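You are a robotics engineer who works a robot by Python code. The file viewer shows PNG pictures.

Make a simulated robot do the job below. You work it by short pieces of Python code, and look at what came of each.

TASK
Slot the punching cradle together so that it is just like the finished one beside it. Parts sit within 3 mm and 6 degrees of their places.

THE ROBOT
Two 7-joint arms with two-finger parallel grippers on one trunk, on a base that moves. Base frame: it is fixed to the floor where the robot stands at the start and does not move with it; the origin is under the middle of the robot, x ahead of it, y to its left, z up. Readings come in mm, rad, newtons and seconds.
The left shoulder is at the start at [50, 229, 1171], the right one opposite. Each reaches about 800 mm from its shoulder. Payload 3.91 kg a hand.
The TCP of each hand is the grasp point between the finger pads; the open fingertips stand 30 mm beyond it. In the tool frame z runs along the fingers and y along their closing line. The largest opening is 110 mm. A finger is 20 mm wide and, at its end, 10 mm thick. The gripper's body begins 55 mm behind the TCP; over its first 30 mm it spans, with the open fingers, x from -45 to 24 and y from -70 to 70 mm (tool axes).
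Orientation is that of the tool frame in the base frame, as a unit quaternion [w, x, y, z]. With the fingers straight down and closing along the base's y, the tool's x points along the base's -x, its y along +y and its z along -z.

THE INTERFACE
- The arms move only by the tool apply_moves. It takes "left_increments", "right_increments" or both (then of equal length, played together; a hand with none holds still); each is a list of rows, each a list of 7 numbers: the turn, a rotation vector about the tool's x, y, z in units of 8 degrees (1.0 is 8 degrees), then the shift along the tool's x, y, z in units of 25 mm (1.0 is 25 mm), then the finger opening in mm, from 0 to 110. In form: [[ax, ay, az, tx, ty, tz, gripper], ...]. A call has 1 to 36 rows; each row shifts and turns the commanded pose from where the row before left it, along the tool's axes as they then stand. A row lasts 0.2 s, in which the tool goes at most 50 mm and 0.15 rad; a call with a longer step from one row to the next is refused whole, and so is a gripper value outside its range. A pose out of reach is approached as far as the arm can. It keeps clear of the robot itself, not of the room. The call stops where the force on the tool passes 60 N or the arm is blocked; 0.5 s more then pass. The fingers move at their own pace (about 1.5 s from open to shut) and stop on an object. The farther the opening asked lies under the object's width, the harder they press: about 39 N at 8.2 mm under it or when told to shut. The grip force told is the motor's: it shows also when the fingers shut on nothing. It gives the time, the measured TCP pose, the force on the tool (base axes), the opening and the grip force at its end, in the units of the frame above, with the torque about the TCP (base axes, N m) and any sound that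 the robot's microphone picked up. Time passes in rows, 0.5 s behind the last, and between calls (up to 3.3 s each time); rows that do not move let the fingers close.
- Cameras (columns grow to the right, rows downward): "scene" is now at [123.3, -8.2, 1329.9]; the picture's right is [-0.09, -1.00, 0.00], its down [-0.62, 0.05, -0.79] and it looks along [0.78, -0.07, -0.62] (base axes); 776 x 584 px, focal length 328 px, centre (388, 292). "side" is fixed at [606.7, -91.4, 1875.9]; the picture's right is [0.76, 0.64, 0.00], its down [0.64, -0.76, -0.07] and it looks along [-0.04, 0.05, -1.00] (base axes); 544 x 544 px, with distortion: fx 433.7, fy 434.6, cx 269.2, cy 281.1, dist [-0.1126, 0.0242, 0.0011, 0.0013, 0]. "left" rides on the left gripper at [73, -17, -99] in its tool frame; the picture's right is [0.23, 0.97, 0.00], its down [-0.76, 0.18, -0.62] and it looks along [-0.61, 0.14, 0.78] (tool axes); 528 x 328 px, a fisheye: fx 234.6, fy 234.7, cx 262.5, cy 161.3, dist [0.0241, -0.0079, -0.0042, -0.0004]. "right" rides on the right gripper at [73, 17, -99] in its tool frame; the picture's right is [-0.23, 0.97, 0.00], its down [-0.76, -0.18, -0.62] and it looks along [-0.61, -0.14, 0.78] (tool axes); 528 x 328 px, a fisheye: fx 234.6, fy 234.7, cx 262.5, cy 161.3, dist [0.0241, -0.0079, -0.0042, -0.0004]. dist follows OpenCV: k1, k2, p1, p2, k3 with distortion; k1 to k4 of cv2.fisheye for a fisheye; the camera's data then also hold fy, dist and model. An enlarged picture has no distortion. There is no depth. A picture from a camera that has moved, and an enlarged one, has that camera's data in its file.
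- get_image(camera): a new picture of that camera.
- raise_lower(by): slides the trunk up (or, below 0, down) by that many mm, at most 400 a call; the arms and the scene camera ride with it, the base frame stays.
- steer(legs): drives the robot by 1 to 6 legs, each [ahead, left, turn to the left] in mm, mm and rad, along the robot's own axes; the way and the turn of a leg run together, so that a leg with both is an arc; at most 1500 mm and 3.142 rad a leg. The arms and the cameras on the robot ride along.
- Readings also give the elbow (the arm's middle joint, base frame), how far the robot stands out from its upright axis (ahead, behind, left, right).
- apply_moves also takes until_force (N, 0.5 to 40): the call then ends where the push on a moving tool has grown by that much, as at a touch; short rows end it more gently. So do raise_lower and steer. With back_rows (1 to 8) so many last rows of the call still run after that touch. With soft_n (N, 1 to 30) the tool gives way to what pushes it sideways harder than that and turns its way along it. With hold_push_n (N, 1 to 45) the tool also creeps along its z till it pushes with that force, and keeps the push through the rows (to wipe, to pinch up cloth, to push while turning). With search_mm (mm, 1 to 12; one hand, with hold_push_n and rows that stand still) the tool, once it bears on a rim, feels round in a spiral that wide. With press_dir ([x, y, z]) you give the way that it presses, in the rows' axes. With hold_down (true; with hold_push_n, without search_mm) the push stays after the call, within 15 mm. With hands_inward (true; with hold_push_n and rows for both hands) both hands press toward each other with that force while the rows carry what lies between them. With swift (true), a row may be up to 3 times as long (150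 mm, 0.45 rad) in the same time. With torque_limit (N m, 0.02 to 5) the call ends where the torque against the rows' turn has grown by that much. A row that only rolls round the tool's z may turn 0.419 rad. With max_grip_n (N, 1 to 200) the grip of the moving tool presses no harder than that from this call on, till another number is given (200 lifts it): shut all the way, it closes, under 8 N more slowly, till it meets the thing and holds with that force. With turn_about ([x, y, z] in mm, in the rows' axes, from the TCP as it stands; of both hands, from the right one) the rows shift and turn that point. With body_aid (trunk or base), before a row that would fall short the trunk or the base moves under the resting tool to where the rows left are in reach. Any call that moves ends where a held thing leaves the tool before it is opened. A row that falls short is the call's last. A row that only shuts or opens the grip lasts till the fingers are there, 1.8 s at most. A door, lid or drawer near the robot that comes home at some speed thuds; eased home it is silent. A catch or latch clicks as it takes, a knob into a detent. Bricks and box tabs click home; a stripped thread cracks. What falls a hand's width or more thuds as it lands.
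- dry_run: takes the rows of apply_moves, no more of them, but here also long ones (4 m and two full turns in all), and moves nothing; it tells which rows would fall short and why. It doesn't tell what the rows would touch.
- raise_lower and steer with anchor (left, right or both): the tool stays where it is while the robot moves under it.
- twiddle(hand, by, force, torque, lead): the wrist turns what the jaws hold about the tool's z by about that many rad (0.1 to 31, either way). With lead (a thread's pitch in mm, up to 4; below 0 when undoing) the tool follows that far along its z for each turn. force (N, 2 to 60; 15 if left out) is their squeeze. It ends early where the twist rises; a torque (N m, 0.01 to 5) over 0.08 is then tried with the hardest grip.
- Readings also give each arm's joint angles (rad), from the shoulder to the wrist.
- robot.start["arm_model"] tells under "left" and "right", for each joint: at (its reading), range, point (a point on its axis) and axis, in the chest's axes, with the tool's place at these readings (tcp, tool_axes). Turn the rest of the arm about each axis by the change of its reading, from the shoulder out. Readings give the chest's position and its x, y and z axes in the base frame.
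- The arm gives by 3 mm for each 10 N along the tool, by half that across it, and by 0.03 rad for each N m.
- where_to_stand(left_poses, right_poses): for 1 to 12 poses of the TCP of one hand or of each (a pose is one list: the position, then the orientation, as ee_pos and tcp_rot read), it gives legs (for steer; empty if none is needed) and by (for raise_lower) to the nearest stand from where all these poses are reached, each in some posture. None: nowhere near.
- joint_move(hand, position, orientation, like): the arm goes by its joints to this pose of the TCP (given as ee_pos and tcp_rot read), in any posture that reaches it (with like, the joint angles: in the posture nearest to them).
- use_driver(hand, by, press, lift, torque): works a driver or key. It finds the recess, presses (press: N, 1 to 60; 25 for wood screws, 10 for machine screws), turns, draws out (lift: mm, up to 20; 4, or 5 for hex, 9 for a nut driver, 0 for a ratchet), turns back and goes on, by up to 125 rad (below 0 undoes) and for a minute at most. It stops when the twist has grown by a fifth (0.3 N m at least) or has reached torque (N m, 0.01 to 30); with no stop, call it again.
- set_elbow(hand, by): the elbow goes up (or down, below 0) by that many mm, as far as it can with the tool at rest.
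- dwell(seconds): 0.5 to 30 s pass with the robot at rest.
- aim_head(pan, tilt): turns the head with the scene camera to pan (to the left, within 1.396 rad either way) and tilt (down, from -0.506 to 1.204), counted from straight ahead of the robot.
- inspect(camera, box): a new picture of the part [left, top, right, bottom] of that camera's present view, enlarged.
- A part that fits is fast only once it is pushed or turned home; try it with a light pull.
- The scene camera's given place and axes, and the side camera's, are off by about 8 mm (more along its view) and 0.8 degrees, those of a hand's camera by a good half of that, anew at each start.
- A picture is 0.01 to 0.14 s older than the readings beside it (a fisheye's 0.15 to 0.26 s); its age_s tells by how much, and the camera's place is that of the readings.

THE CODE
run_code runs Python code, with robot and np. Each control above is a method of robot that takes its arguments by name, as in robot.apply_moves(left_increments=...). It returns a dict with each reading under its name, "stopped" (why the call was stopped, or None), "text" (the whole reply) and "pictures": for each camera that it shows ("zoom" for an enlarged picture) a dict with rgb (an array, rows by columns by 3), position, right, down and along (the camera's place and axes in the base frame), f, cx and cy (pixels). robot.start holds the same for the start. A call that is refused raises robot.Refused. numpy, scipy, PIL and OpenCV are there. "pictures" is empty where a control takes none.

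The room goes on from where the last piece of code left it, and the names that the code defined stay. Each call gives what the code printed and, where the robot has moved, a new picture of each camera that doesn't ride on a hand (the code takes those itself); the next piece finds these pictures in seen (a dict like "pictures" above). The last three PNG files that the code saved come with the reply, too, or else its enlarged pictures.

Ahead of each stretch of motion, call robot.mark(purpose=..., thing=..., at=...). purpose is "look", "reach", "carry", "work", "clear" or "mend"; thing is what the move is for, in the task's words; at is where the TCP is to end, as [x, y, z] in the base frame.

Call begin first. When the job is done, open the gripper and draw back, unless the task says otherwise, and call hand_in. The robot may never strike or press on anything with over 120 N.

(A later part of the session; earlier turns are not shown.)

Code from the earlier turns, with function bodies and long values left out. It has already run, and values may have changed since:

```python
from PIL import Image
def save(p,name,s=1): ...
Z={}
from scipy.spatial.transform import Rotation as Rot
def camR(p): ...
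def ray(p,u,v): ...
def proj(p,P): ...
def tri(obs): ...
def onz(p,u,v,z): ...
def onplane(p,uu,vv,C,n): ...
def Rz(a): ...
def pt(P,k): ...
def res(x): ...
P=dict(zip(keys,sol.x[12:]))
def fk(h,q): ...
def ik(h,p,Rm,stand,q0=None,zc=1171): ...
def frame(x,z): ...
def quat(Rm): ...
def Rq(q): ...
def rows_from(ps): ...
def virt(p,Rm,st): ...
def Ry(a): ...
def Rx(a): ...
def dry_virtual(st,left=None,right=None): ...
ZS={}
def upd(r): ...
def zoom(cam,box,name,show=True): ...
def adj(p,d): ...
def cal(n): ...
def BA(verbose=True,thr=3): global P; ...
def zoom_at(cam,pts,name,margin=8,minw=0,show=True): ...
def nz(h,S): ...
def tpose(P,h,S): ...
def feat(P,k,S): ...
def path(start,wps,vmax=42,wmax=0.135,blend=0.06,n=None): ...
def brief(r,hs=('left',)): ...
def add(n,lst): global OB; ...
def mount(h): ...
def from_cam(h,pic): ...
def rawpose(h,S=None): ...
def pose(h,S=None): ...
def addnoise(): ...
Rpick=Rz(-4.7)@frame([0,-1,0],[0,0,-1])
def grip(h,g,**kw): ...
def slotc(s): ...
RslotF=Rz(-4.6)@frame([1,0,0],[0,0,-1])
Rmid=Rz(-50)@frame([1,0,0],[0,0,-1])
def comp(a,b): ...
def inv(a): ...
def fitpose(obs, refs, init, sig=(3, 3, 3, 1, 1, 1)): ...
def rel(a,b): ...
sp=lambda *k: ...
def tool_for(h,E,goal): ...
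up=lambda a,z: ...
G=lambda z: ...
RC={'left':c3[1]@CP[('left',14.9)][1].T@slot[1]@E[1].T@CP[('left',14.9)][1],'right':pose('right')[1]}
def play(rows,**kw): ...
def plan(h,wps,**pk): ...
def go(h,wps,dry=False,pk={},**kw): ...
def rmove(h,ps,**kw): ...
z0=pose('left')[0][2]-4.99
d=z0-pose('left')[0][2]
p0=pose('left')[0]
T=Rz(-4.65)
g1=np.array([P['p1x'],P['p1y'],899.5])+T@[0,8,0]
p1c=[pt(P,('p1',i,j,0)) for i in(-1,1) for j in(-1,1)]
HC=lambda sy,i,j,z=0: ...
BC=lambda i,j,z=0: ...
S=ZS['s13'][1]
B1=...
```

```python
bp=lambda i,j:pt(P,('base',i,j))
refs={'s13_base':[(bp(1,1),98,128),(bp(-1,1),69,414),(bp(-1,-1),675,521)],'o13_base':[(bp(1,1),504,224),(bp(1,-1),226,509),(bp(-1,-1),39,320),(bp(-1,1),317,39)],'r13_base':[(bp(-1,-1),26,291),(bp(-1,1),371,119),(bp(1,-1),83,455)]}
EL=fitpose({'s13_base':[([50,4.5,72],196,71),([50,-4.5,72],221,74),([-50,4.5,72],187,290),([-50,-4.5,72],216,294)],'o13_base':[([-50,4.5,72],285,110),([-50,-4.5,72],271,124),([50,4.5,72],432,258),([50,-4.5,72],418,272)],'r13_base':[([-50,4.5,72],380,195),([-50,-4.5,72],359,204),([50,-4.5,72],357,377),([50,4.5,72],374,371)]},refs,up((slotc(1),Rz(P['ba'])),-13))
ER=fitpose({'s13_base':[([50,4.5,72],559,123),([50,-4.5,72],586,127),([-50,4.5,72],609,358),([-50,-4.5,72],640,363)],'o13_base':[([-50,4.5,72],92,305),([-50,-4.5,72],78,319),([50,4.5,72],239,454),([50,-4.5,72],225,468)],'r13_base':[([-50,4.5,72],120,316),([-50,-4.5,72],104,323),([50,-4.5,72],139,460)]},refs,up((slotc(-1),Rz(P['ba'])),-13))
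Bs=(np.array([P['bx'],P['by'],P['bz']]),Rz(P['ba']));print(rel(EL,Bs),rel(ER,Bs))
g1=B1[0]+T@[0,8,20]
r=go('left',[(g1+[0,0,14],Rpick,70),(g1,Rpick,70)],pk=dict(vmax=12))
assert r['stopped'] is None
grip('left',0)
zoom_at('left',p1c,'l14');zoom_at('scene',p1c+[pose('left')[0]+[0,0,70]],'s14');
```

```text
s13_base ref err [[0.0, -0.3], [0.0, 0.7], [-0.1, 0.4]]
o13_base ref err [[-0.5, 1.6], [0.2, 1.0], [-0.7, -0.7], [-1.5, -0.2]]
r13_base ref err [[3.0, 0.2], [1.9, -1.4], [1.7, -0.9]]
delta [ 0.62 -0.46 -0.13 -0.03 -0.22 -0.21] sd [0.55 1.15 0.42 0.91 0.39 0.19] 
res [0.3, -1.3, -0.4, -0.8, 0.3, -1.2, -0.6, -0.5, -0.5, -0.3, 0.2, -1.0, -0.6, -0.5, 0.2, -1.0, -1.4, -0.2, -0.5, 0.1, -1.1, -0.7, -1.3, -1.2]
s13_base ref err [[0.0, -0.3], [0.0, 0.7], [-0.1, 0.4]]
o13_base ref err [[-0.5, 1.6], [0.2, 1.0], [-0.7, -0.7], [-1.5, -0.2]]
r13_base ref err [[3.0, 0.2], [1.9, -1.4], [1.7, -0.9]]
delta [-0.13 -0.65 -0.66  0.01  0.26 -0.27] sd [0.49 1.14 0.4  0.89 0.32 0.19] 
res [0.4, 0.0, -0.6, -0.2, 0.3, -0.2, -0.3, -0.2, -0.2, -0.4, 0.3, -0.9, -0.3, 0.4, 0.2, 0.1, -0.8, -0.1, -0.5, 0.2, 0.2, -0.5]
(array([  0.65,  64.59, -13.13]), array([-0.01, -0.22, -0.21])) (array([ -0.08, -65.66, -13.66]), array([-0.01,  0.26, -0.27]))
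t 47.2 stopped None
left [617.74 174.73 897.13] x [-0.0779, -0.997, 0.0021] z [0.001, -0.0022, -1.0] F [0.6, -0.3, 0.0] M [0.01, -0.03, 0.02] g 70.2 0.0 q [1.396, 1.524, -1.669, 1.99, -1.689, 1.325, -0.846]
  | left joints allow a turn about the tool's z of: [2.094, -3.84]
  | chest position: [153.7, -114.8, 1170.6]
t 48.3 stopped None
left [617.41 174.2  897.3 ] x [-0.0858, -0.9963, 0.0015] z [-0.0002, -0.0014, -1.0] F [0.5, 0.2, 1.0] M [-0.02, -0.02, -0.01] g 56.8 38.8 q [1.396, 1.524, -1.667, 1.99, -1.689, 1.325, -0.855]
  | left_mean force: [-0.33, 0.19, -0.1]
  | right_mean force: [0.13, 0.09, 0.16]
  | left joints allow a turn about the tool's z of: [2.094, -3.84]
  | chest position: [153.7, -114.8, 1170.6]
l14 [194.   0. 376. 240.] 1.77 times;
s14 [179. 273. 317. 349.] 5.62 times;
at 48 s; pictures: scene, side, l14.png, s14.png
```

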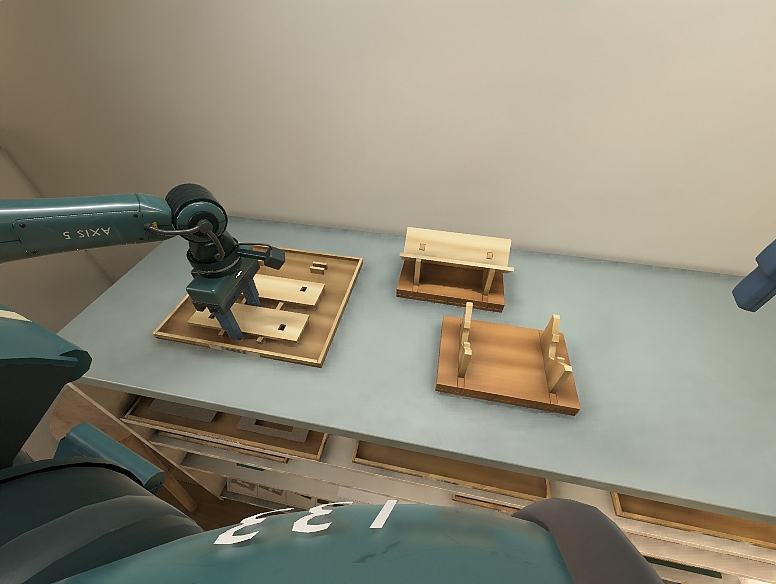

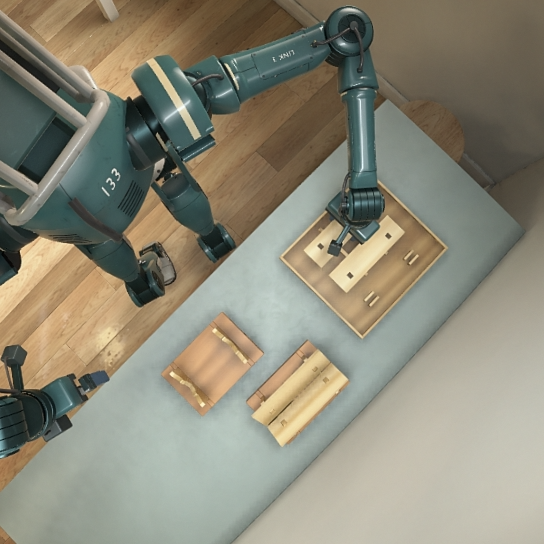

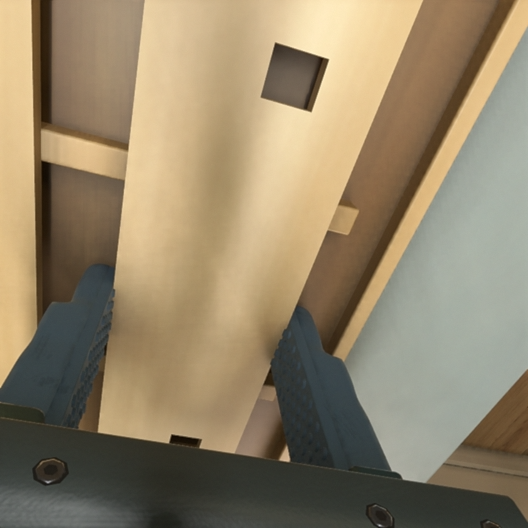

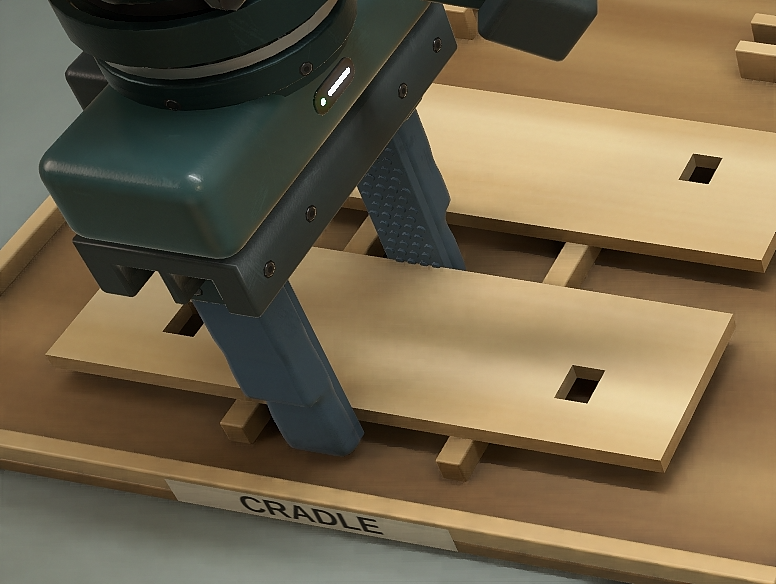

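```python
inhand=comp(inv(pose('left')),B1);inhand=(np.array([inhand[0][0],0,inhand[0][2]]),frame([0,-1,0],[0,0,-1]).T);print(inhand[0])
Vf=(Bs[0]+Bs[1]@[0.3,-0.5,16.6],Rz(P['ba']-0.3))
Far=comp(comp(Vf,(np.zeros(3),Ry(-45))),(np.array([37,0,6.]),np.eye(3)))
Near=comp(comp(Vf,(np.zeros(3),Rz(180)@Ry(-45))),(np.array([37,0,6.]),np.eye(3)))
tF=comp(Far,inv(inhand));hv=comp(up(Far,11),inv(inhand));print(tF[0],hv[0])
robot.mark(purpose='carry',thing='first board',at=tF[0].tolist())
p0=pose('left')[0]
r=go('left',[(p0+[0,0,50],Rpick,0),([600,-40,1010],T@Ry(-28)@frame([0,-1,0],[0,0,-1]),0),(hv[0]+[0,0,62],hv[1],0),(hv[0]+[0,0,25],hv[1],0),(hv[0]+[0.5,0,0.5],hv[1],0)],pk=dict(vmax=28,blend=0.03))
W=lambda fr,x:fr[0]+fr[1]@np.array(x,float)
zoom_at('left',[W(up(Far,8),[-7,-65,0])],'l15',minw=90);
zoom_at('scene',[W(up(Far,8),BC(i,j)) for i in(-1,1) for j in(-1,1)],'s15');
zoom_at('side',[W(up(Far,8),BC(i,j)) for i in(-1,1) for j in(-1,1)],'o15',margin=3);
```

```text
[ 8.36  0.   17.78]
[ 597.02 -256.86  941.97] [ 589.27 -256.21  949.75]
t 53.1 stopped None
left [ 590.93 -255.91  949.56] x [-0.0819, -0.9966, 0.0026] z [0.7013, -0.0594, -0.7104] F [-0.8, 0.3, -0.3] M [-0.02, 0.03, 0.02] g 56.8 38.5 q [1.511, 0.178, -1.787, 1.895, -2.416, 1.702, 0.429]
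  | left joints allow a turn about the tool's z of: [3.84, -2.967]
  | chest position: [152.5, -114.4, 1170.1]
l15 [263.   0. 353.  61.] 4.67 times;
s15 [435. 290. 595. 366.] 4.85 times;
o15 [174. 329. 256. 417.] 6.05 times;
at 53 s; pictures: scene, side, l15.png, s15.png, o15.png
```

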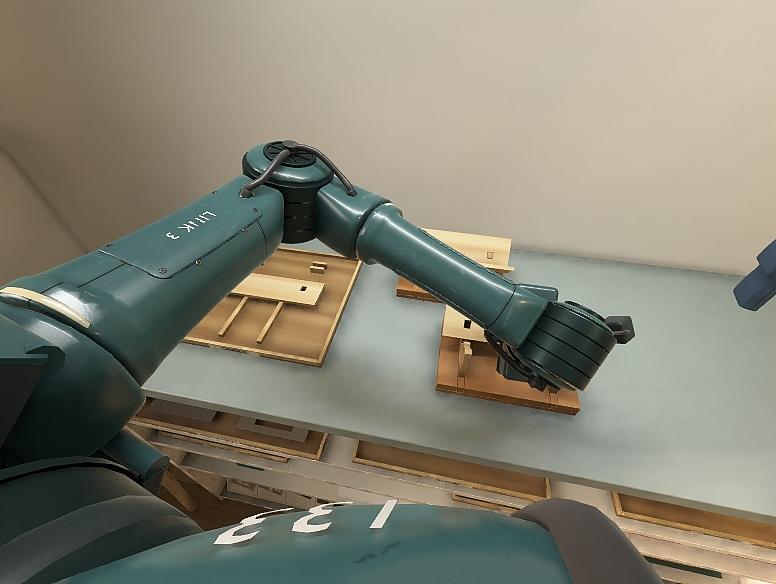

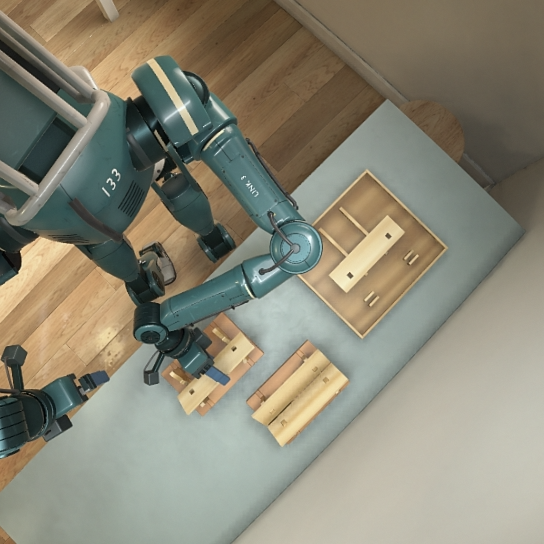

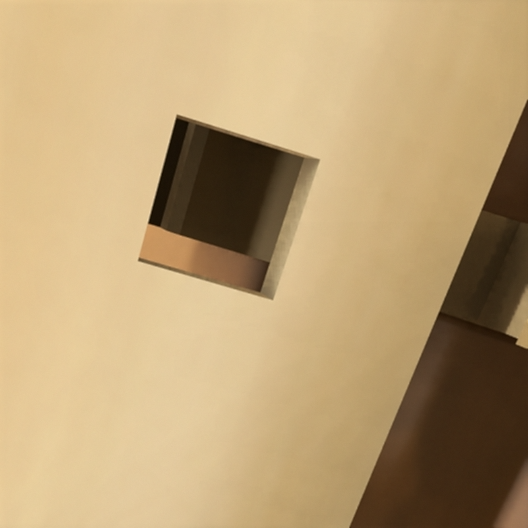

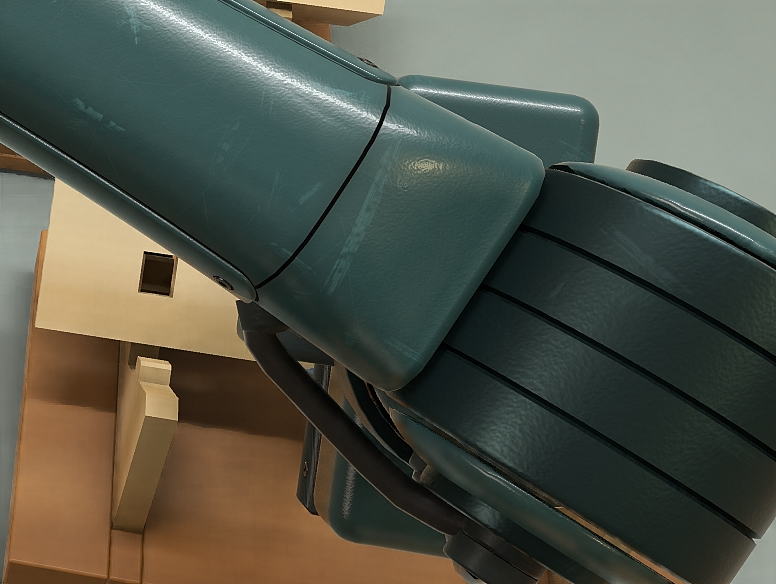

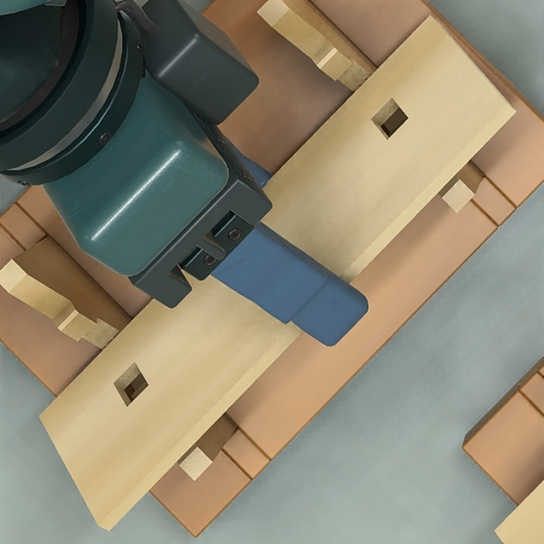

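```python
def bright(n,g=0.55):
    a=np.asarray(Z[n]['rgb']).astype(float)/255;Image.fromarray((a**g*255).astype('uint8')).save(n+'.png')
zoom_at('scene',[W(up(Far,8),[-17,70,0])],'s16',minw=50);bright('s16');bright('l15')
zoom('right',[301,13,441,140],'r16');
```

```text
s16 [439. 306. 489. 356.] 11.68 times
at 53 s; pictures: s16.png, l15.png, r16.png
```

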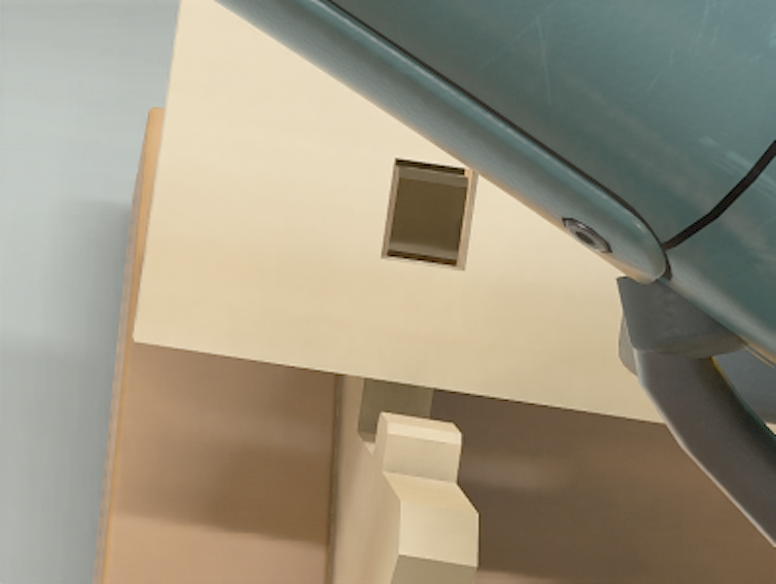

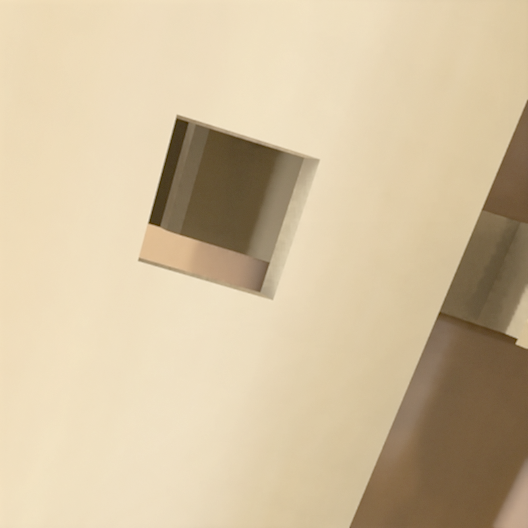

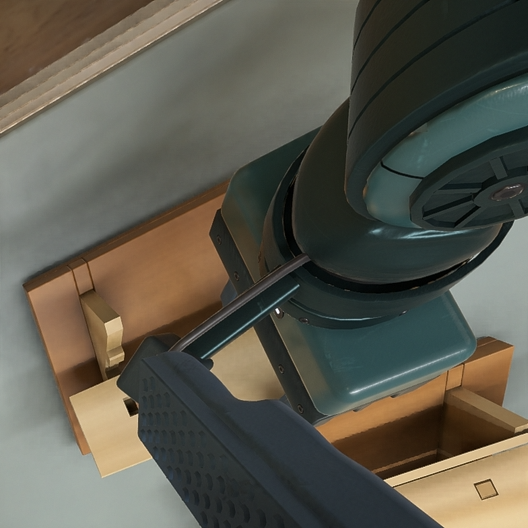

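```python
c45=np.sqrt(.5);ep=lambda side,s,t,y:[side*(s-t)*c45,y,30+(s+t)*c45]
init=comp(pose('left'),inhand);print('pred',rel(init,Far))
Bf=fitpose({'s16':[(HC(1,1,1),394,157),(HC(1,-1,1),380,259),(HC(1,-1,-1),464,270),(BC(-1,1),133,342)],
'l15':[(HC(-1,1,-1),177,114),(HC(-1,-1,-1),321,159),(HC(-1,1,1),138,261),(HC(-1,-1,1),274,301)],
'o15':[(BC(-1,1),430,15),(BC(1,1,-6),515,111),(BC(-1,-1),38,417),(BC(1,-1),97,525),(BC(1,-1,-6),108,532),(HC(1,-1,1),391,97),(HC(1,-1,-1),371,118),(HC(1,1,1),408,118),(HC(1,1,-1),387,139),(HC(-1,-1,1),134,362),(HC(-1,-1,-1),113,383),(HC(-1,1,1),149,385),(HC(-1,1,-1),127,406)],
'r16':[(BC(-1,-1),69,398),(BC(1,-1),102,477)]},
{'s16':[(W(EL,[-50,4.5,72]),398,556),(W(EL,[-50,-4.5,72]),478,566),(W(EL,[-42,4.5,72]),400,503),(W(EL,[0,4.5,30]),358,431),(W(EL,ep(1,36,4.6,-4.5)),467,177),(W(EL,ep(1,34.9,5.7,-4.5)),467,187)],
'l15':[(W(ER,ep(1,34.9,5.7,4.5)),180,234),(W(ER,ep(1,36,0,4.5)),160,228)],
'o15':[(W(EL,[50,4.5,72]),475,196),(W(EL,[50,-4.5,72]),457,213),(W(ER,[50,4.5,72]),213,462),(W(ER,[50,-4.5,72]),195,481),(W(EL,[-50,-4.5,72]),256,12)],
'r16':[(bp(-1,-1),26,291),(bp(1,-1),83,455),(W(ER,[-50,4.5,72]),120,316),(W(ER,[-50,-4.5,72]),104,323)]},init)
print('meas',rel(Bf,Far))
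for Ee in(EL,ER): print('peg in board frame',W(inv(Bf),W(Ee,ep(1,30,5.7,0))),'in seat frame',W(inv(Far),W(Ee,ep(1,30,5.7,0))))
```

```text
pred (array([0.97, 0.43, 9.72]), array([-0.01,  0.26,  0.2 ]))
s16 ref err [[-0.0, -2.7], [-1.8, 0.2], [0.2, -5.3], [-0.7, -4.2], [1.3, -3.9], [1.1, -5.0]]
l15 ref err [[-15.6, -2.3], [-13.0, -3.8]]
o15 ref err [[-1.0, -1.7], [-1.2, -0.3], [-1.8, 0.7], [-2.2, 0.3], [-0.4, -1.0]]
r16 ref err [[2.9, 0.2], [1.6, -1.0], [1.3, -0.9], [1.6, -0.6]]
delta [-0.62  1.12  2.46 -0.35 -0.34  0.48] sd [0.13 0.05 0.19 0.13 0.51 0.09] 
res [0.5, 0.7, 1.3, -1.4, -0.0, -0.6, 0.8, 0.7, -1.4, 1.5, -0.1, 0.5, 0.5, 1.3, 1.4, -0.4, 0.2, -0.5, 1.4, -1.2, -0.2, 1.1, -0.1, 1.3, -0.0, 0.2, 0.7, 0.3, -0.0, 0.6, 0.1, -0.6, 0.3, -0.1, -0.3, 0.9, -0.3, 1.5, -1.4, 0.9, -0.6, 1.8, -1.1, -1.6, -1.0, -1.6]
meas (array([ 2.2 ,  1.49, 11.96]), array([ 0.1 , -0.1 ,  0.76]))
peg in board frame [ -8.29  63.74 -11.97] in seat frame [-6.91 65.13  0.08]
peg in board frame [-10.2  -66.52 -12.51] in seat frame [ -7.09 -65.14  -0.68]
at 53 s; pictures: none, as the robot has not moved
```

```python
G=lambda z:(*tool_for('left',Bf,up(Far,z)),0)
inhand=comp(inv(pose('left')),Bf)
r=rmove('left',[G(10),G(8),G(7)])
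zoom('left',[263,0,353,61],'l17');zoom('scene',[439,306,489,356],'s17');zoom('side',[174,329,256,417],'o17');bright('l17');bright('s17')
print('pred',rel(comp(pose('left'),inhand),Far))
```

```text
t 54.0 stopped None
left [ 593.32 -258.13  946.05] x [-0.0913, -0.9958, -0.0063] z [0.7055, -0.0602, -0.7062] F [-0.7, 0.4, 0.1] M [0.0, 0.03, 0.03] g 56.8 39.3 q [1.508, 0.173, -1.801, 1.883, -2.426, 1.693, 0.421]
  | left joints allow a turn about the tool's z of: [3.84, -2.967]
  | chest position: [152.5, -114.4, 1170.1]
pred (array([ 1.53, -0.55,  7.67]), array([ 0.07, -0.44,  0.02]))
at 54 s; pictures: scene, side, o17.png, l17.png, s17.png
```

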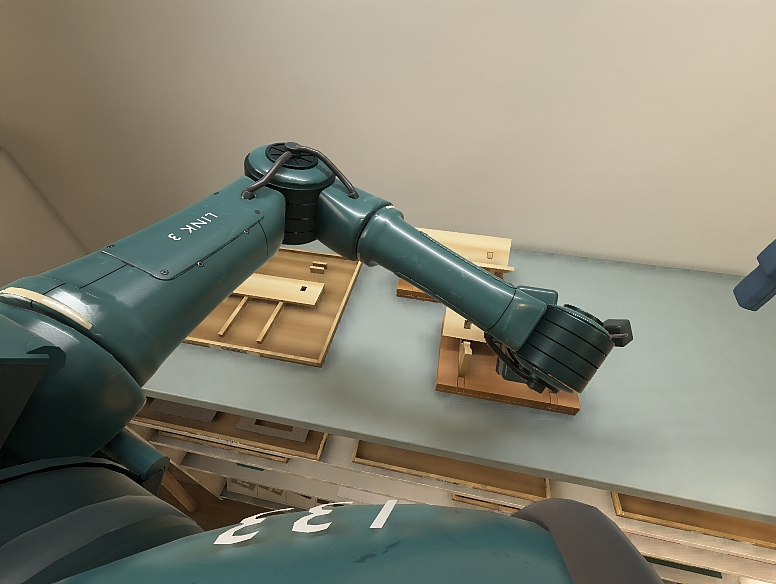

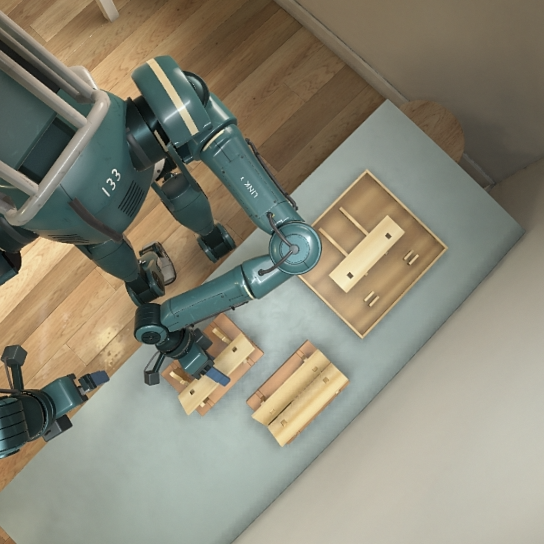

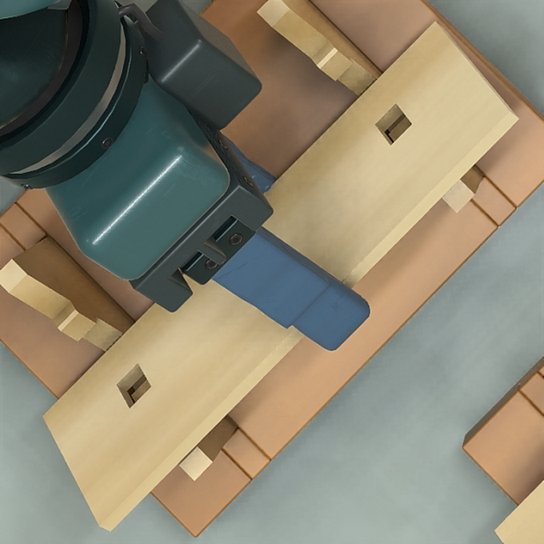

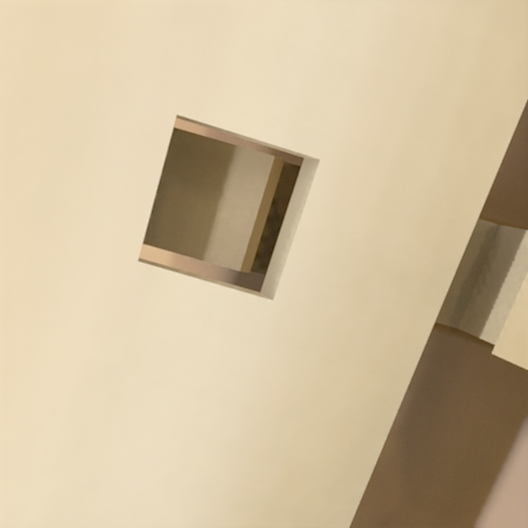

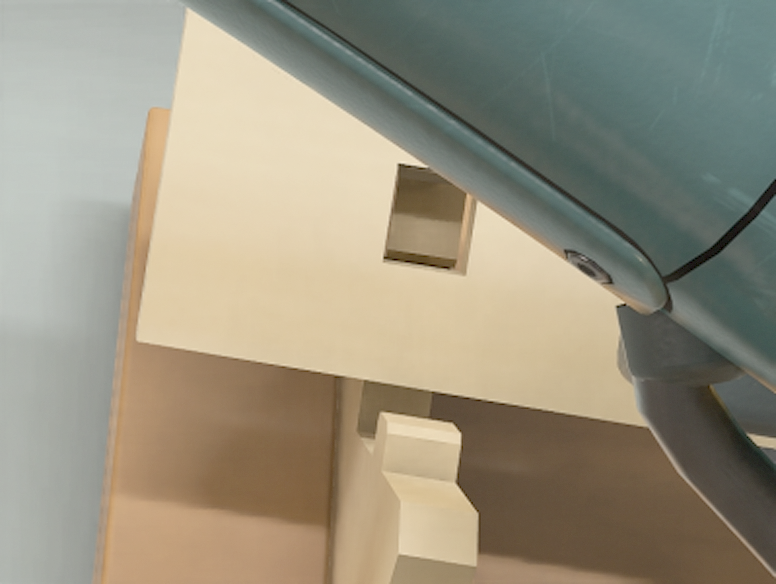

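```python
pa=pose('left')
r=play({'left':[[0,0,0,0,0,0.06,0]]*3+[[0,0,0,0,0,0.035,0]]*5},until_force=3)
print(rel(pose('left'),pa))
zoom('left',[263,0,353,61],'l18');zoom('scene',[439,306,489,356],'s18');zoom('side',[174,329,256,417],'o18');
```

```text
t 56.1 stopped stopped in row 8 (left hand): the force on the tool changed by as much as was asked; the commanded pose now lies on the row's line, as far along as the tool got
left [ 597.1  -258.51  941.68] x [-0.0898, -0.9959, -0.0054] z [0.7054, -0.0598, -0.7063] F [0.0, -1.1, 1.2] M [-0.07, 0.03, 0.0] g 56.8 39.1 q [1.501, 0.176, -1.808, 1.868, -2.435, 1.676, 0.415]
  | left joints allow a turn about the tool's z of: [3.84, -2.967]
  | chest position: [152.4, -114.4, 1170.1]
  | stopped in row 8 (left hand): the force on the tool changed by as much as was asked; the commanded pose now lies on the row's line, as far along as the tool got
(array([0.06, 0.42, 5.78]), array([-0.01, -0.02, -0.09]))
at 56 s; pictures: scene, side, l18.png, s18.png, o18.png
```

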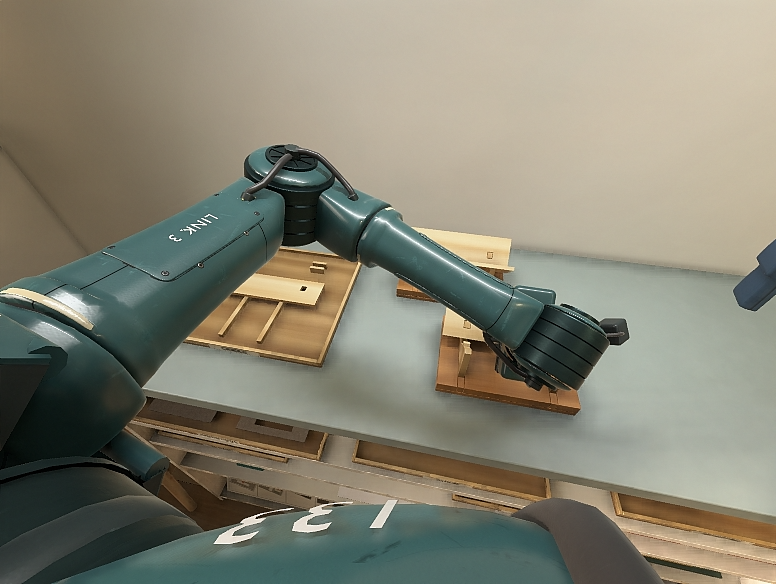

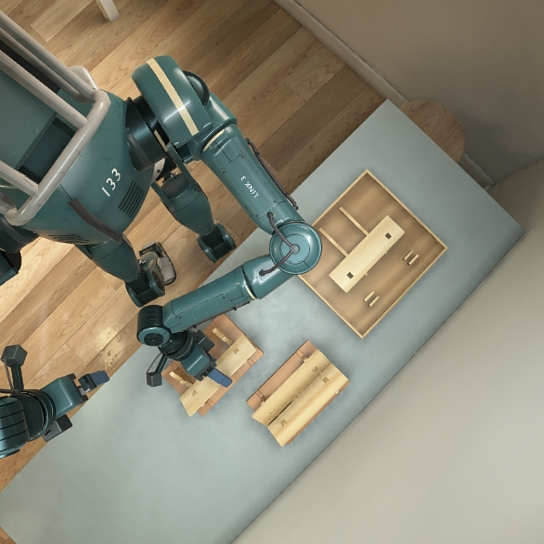

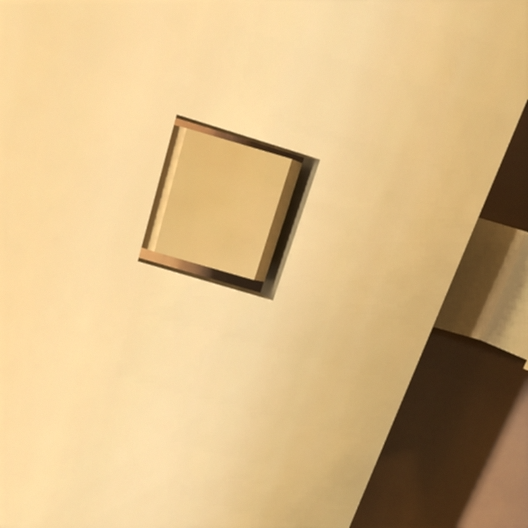

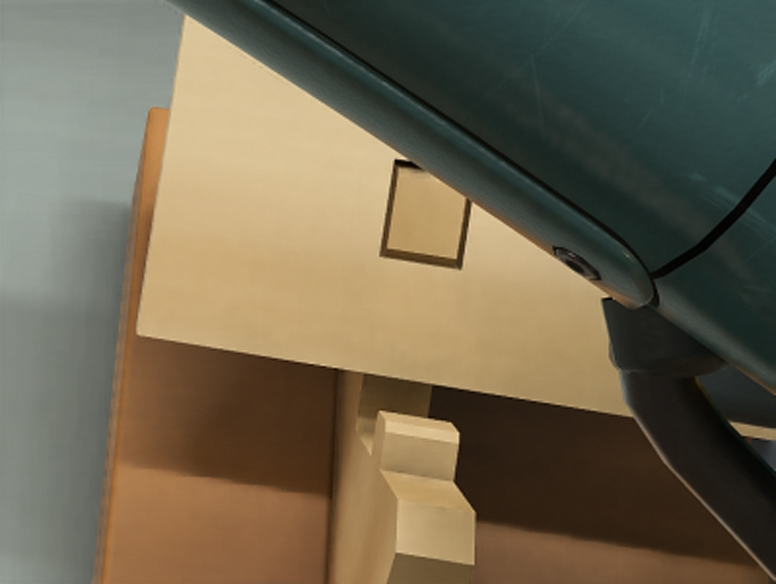

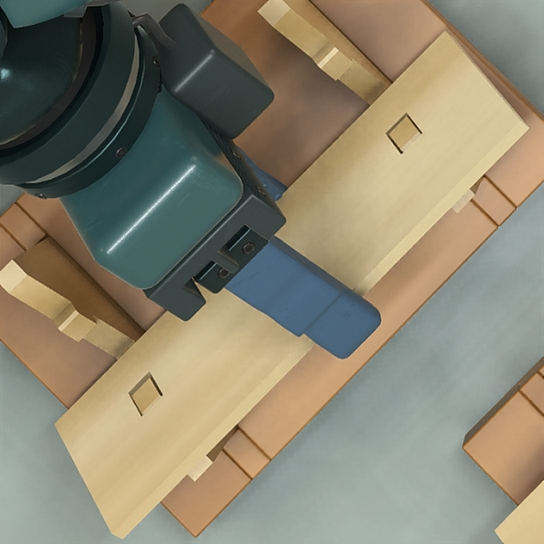

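```python
robot.mark(purpose='work',thing='first board',at=pose('left')[0].tolist())
r=play({'left':[[0,-0.02,0,0,0,0.03,0]]*2+[[0,0,0,0,0,0.03,0]]*2,},until_force=4)
print(rel(pose('left'),pa))
zoom('left',[263,0,353,61],'l19');zoom('side',[174,329,256,417],'o19');
B2=(np.array([P['p2x'],P['p2y']-0.7,P['pz']-0.4]),Rz(P['p2a']+180))
for uv in[(468,418),(485,381),(503,385),(322,357),(338,359)]: print('batten',W(inv(B2),onz(cal('s1_tray'),*uv,874)))
# board frame: +x upper edge (toward the robot), +y = robot's right
gL=(np.array([0,-58,19.]),frame([0,1,0],[0,0,-1]));gR=(np.array([19,0,-3.]),frame([0,-1,0],[-1,0,0]))
H=(np.array([615,-215,1015.]),T@Rz(180)@Ry(-28))
back=lambda a,d:(a[0]-a[1][:,2]*d,a[1])
g2=comp(B2,gL);hL=comp(H,gL);hR=comp(H,gR);fR=comp(Near,gR)
print(g2[0],hL[0],hR[0],fR[0])
pr=pose('right');pl=pose('left')
Lw=[back(pl,40),(pl[0]+[-25,0,85],pl[1]),back(g2,80),g2,back(g2,70),hL,hL,back(hL,40),back(hL,40),back(hL,40)]
Rw=[pr]*5+[back(hR,60),hR,hR,fR,back(fR,55)]
print(robot.dry_run(left_increments=rows_from([(*a,60) for a in [pl]+Lw]),right_increments=rows_from([(*a,40) for a in [pr]+Rw]))['text'])
```

```text
t 57.4 stopped stopped in row 4 (left hand): the force on the tool changed by as much as was asked; the commanded pose now lies on the row's line, as far along as the tool got
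left [ 597.42 -258.79  941.75] x [-0.0918, -0.9958, -0.0058] z [0.7034, -0.0608, -0.7082] F [-1.3, 0.4, 0.9] M [-0.05, 0.01, 0.02] g 56.8 38.5 q [1.503, 0.176, -1.806, 1.868, -2.433, 1.672, 0.412]
  | left joints allow a turn about the tool's z of: [3.84, -2.967]
  | chest position: [152.4, -114.4, 1170.1]
  | stopped in row 4 (left hand): the force on the tool changed by as much as was asked; the commanded pose now lies on the row's line, as far along as the tool got
(array([0.31, 0.12, 5.97]), array([-0.16,  0.04,  0.  ]))
batten [48.54 34.16 -5.59]
batten [29.08 32.25 -5.59]
batten [29.68 40.01 -5.59]
batten [ 29.75 -36.41  -5.59]
batten [ 29.51 -29.68  -5.59]
[702.96 216.66 898.59] [ 628.59 -157.91 1031.78] [ 596.88 -213.53 1021.27] [ 549.66 -261.25  940.71]
every row is in reach
at 57 s; pictures: scene, side, l19.png, o19.png
```

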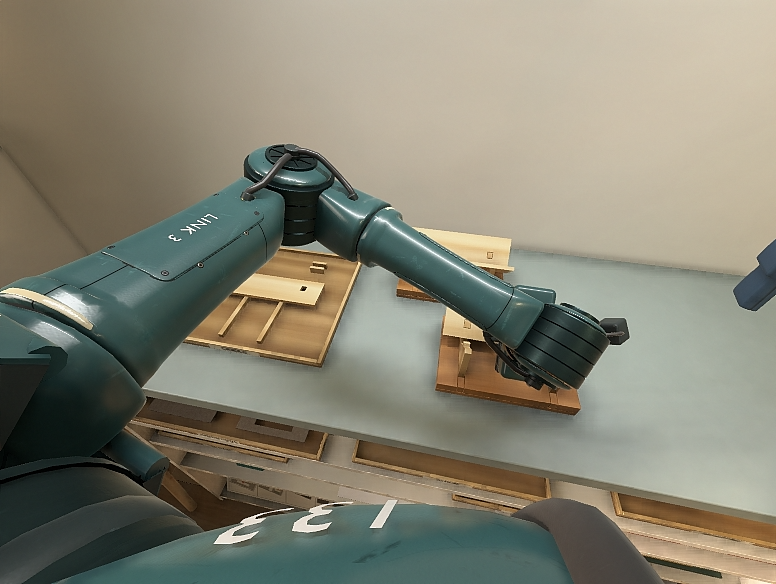

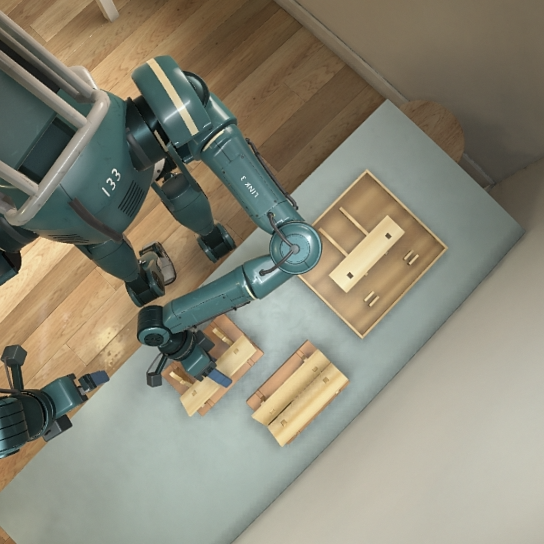

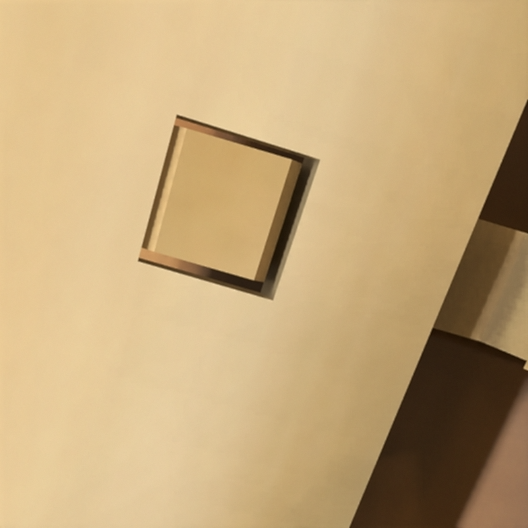

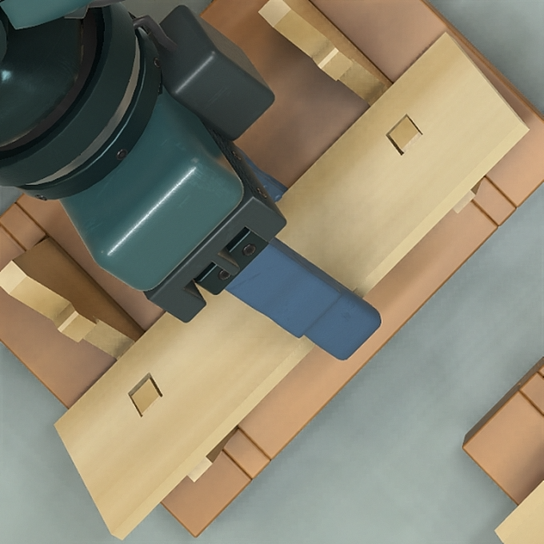

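```python
print(np.degrees(Rot.from_matrix(pose('left')[1]@RC['left'].T).as_rotvec()))
pl=pose('left');b40=back(pl,40)
robot.mark(purpose='clear',thing='first board',at=b40[0].tolist())
grip('left',70)
robot.mark(purpose='reach',thing='second board',at=g2[0].tolist())
r=go('left',[(b40[0],RC['left'],70),(b40[0]+[0,0,65],RC['left'],70),([640,0,1020],T@Ry(-15)@frame([0,-1,0],[0,0,-1]),70),(g2[0]+[0,-10,75],g2[1],70),(g2[0]+[0,0,23],g2[1],70)],pk=dict(vmax=34,blend=0.03))
p2c=[pt(P,('p2',i,j,0)) for i in(-1,1) for j in(-1,1)]
zoom('left',[170,0,400,220],'l20');zoom_at('scene',p2c+[pose('left')[0]+[0,0,70]],'s20');zoom('scene',[425,285,600,424],'s20_base');
zoom('side',[153,303,273,423],'o20_base',show=False);zoom('right',[301,13,441,140],'r20_base',show=False);
```

```text
[-0.36  0.02 -0.06]
t 58.0 stopped None
left [ 595.91 -258.53  941.07] x [-0.0934, -0.9955, -0.0139] z [0.704, -0.0562, -0.708] F [-0.8, -0.4, 0.2] M [0.03, 0.0, -0.02] g 69.9 0.0 q [1.503, 0.173, -1.806, 1.862, -2.428, 1.676, 0.405]
  | left_mean force: [-0.39, -0.26, 0.06]
  | right_mean force: [0.08, 0.07, -0.24]
  | left joints allow a turn about the tool's z of: [3.84, -2.967]
  | chest position: [152.5, -114.4, 1170.1]
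t 62.6 stopped None
left [702.51 217.3  921.74] x [-0.0845, -0.9964, -0.0009] z [0.0018, 0.0007, -1.0] F [-0.6, 1.0, -0.4] M [0.02, -0.04, -0.03] g 69.9 0.1 q [1.48, 1.396, -1.644, 1.606, -1.593, 1.407, -1.121]
  | left joints allow a turn about the tool's z of: [1.745, -4.014]
  | chest position: [152.5, -114.4, 1170.3]
s20 [206. 226. 333. 313.] 6.11 times;
at 63 s; pictures: scene, side, l20.png, s20.png, s20_base.png
```

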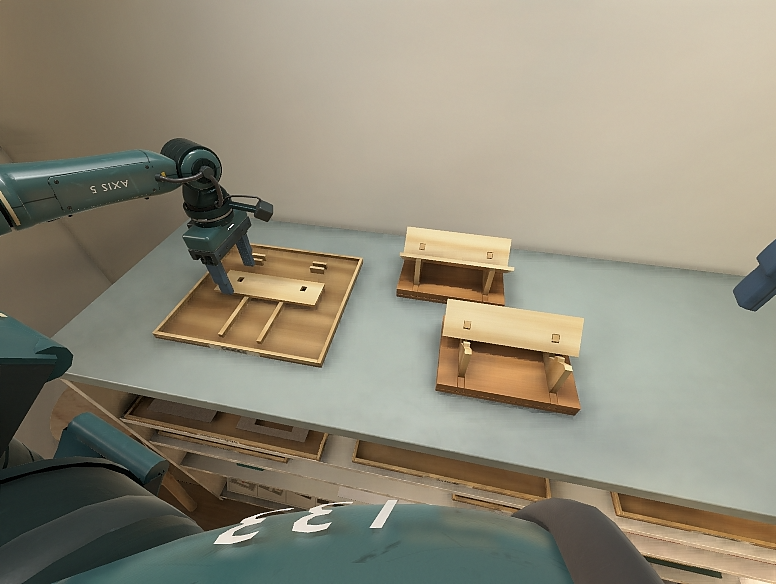

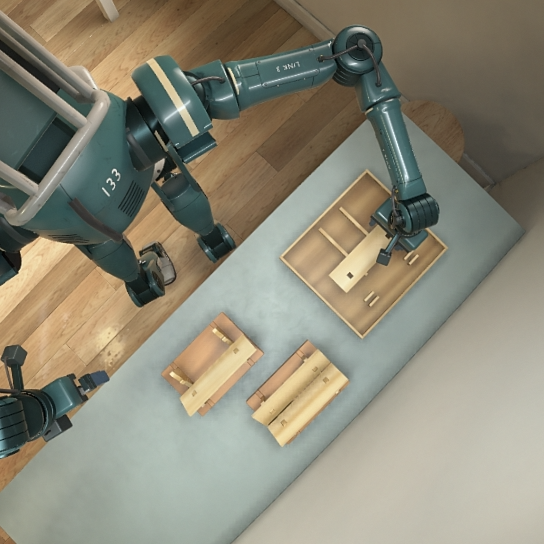

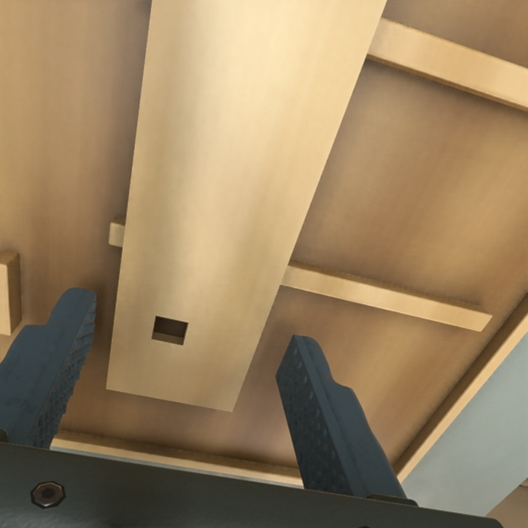

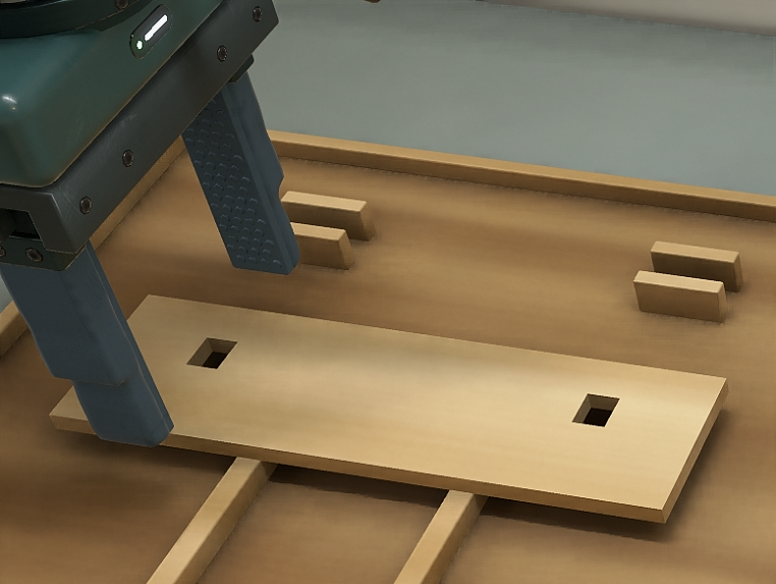

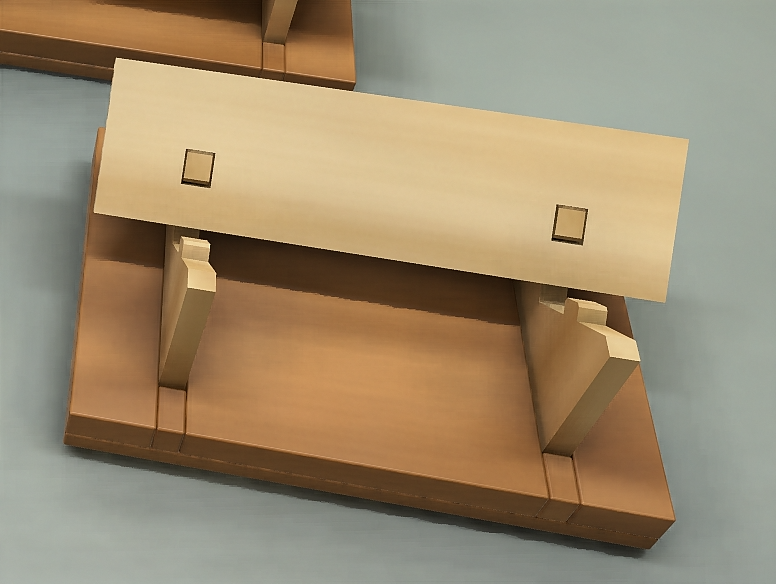

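```python
S=ZS['s20'][1]
B2=fitpose({'l20':[(BC(-1,-1),106,389),(BC(1,-1),233,412),(HC(-1,-1,1),156,316),(HC(-1,1,1),189,322),(HC(-1,-1,-1),151,340),(HC(-1,1,-1),183,346)],
's20':[(BC(-1,-1),148,294),(BC(-1,1),726,378),(BC(1,1),664,512),(BC(1,-1),49,414)]},
{'s20':[(feat(P,('scr','left',2,1),S),86,204),(feat(P,('scr','left',1,1),S),128,158),(feat(P,('scr','left',-1,1),S),222,53),(feat(P,('tip','left',-1,1),S),288,275)],
'l20':[(feat(P,('tip','left',1,1),S),294,335),(feat(P,('tip','left',1,-1),S),275,379),(feat(P,('tip','left',-1,1),S),96,292)]},B2)
print(rel(pose('left'),B2))
g2=comp(B2,gL)
r=go('left',[(g2[0]+[0,0,0.8],g2[1],70)],pk=dict(vmax=12))
assert r['stopped'] is None
grip('left',0)
zoom('left',[170,0,400,220],'l21');zoom('scene',[206,226,333,313],'s21');save(Z['o20_base'],'o20.png')
```

```text
l20 ref err [[-1.2, 0.1], [-0.1, -2.7], [0.4, 0.5]]
s20 ref err [[2.4, 2.0], [2.9, 1.1], [3.8, 1.3], [3.8, -0.4]]
delta [ 0.72 -0.06 -1.15  0.34 -0.39  0.14] sd [0.35 0.28 0.51 0.24 0.5  0.2 ] 
res [0.5, 1.1, -0.6, 0.2, -0.0, 0.5, -0.4, 1.2, 0.7, -0.5, 0.2, -0.3, 0.3, -0.3, 1.0, 1.0, -0.6, -1.1, 0.9, 0.6]
(array([  0.8 , -58.89,  42.91]), array([-127.54, -126.96,   -0.65]))
t 63.9 stopped None
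left [705.27 216.64 898.54] x [-0.0835, -0.9964, -0.0132] z [0.0092, 0.0125, -0.9999] F [0.0, -0.5, -0.5] M [-0.01, 0.0, -0.04] g 69.9 0.0 q [1.496, 1.374, -1.737, 1.59, -1.604, 1.328, -1.112]
  | left joints allow a turn about the tool's z of: [1.745, -4.014]
  | chest position: [152.4, -114.4, 1170.5]
t 64.9 stopped None
left [705.41 216.75 898.44] x [-0.0834, -0.9964, -0.0133] z [0.0096, 0.0125, -0.9999] F [0.4, -0.3, -0.2] M [-0.02, -0.03, 0.01] g 57.2 39.5 q [1.494, 1.374, -1.737, 1.59, -1.604, 1.328, -1.112]
  | left_mean force: [0.04, 0.19, 0.29]
  | right_mean force: [-0.16, 0.15, 0.1]
  | left joints allow a turn about the tool's z of: [1.745, -4.014]
  | chest position: [152.5, -114.4, 1170.5]
at 65 s; pictures: scene, side, l21.png, s21.png, o20.png
```

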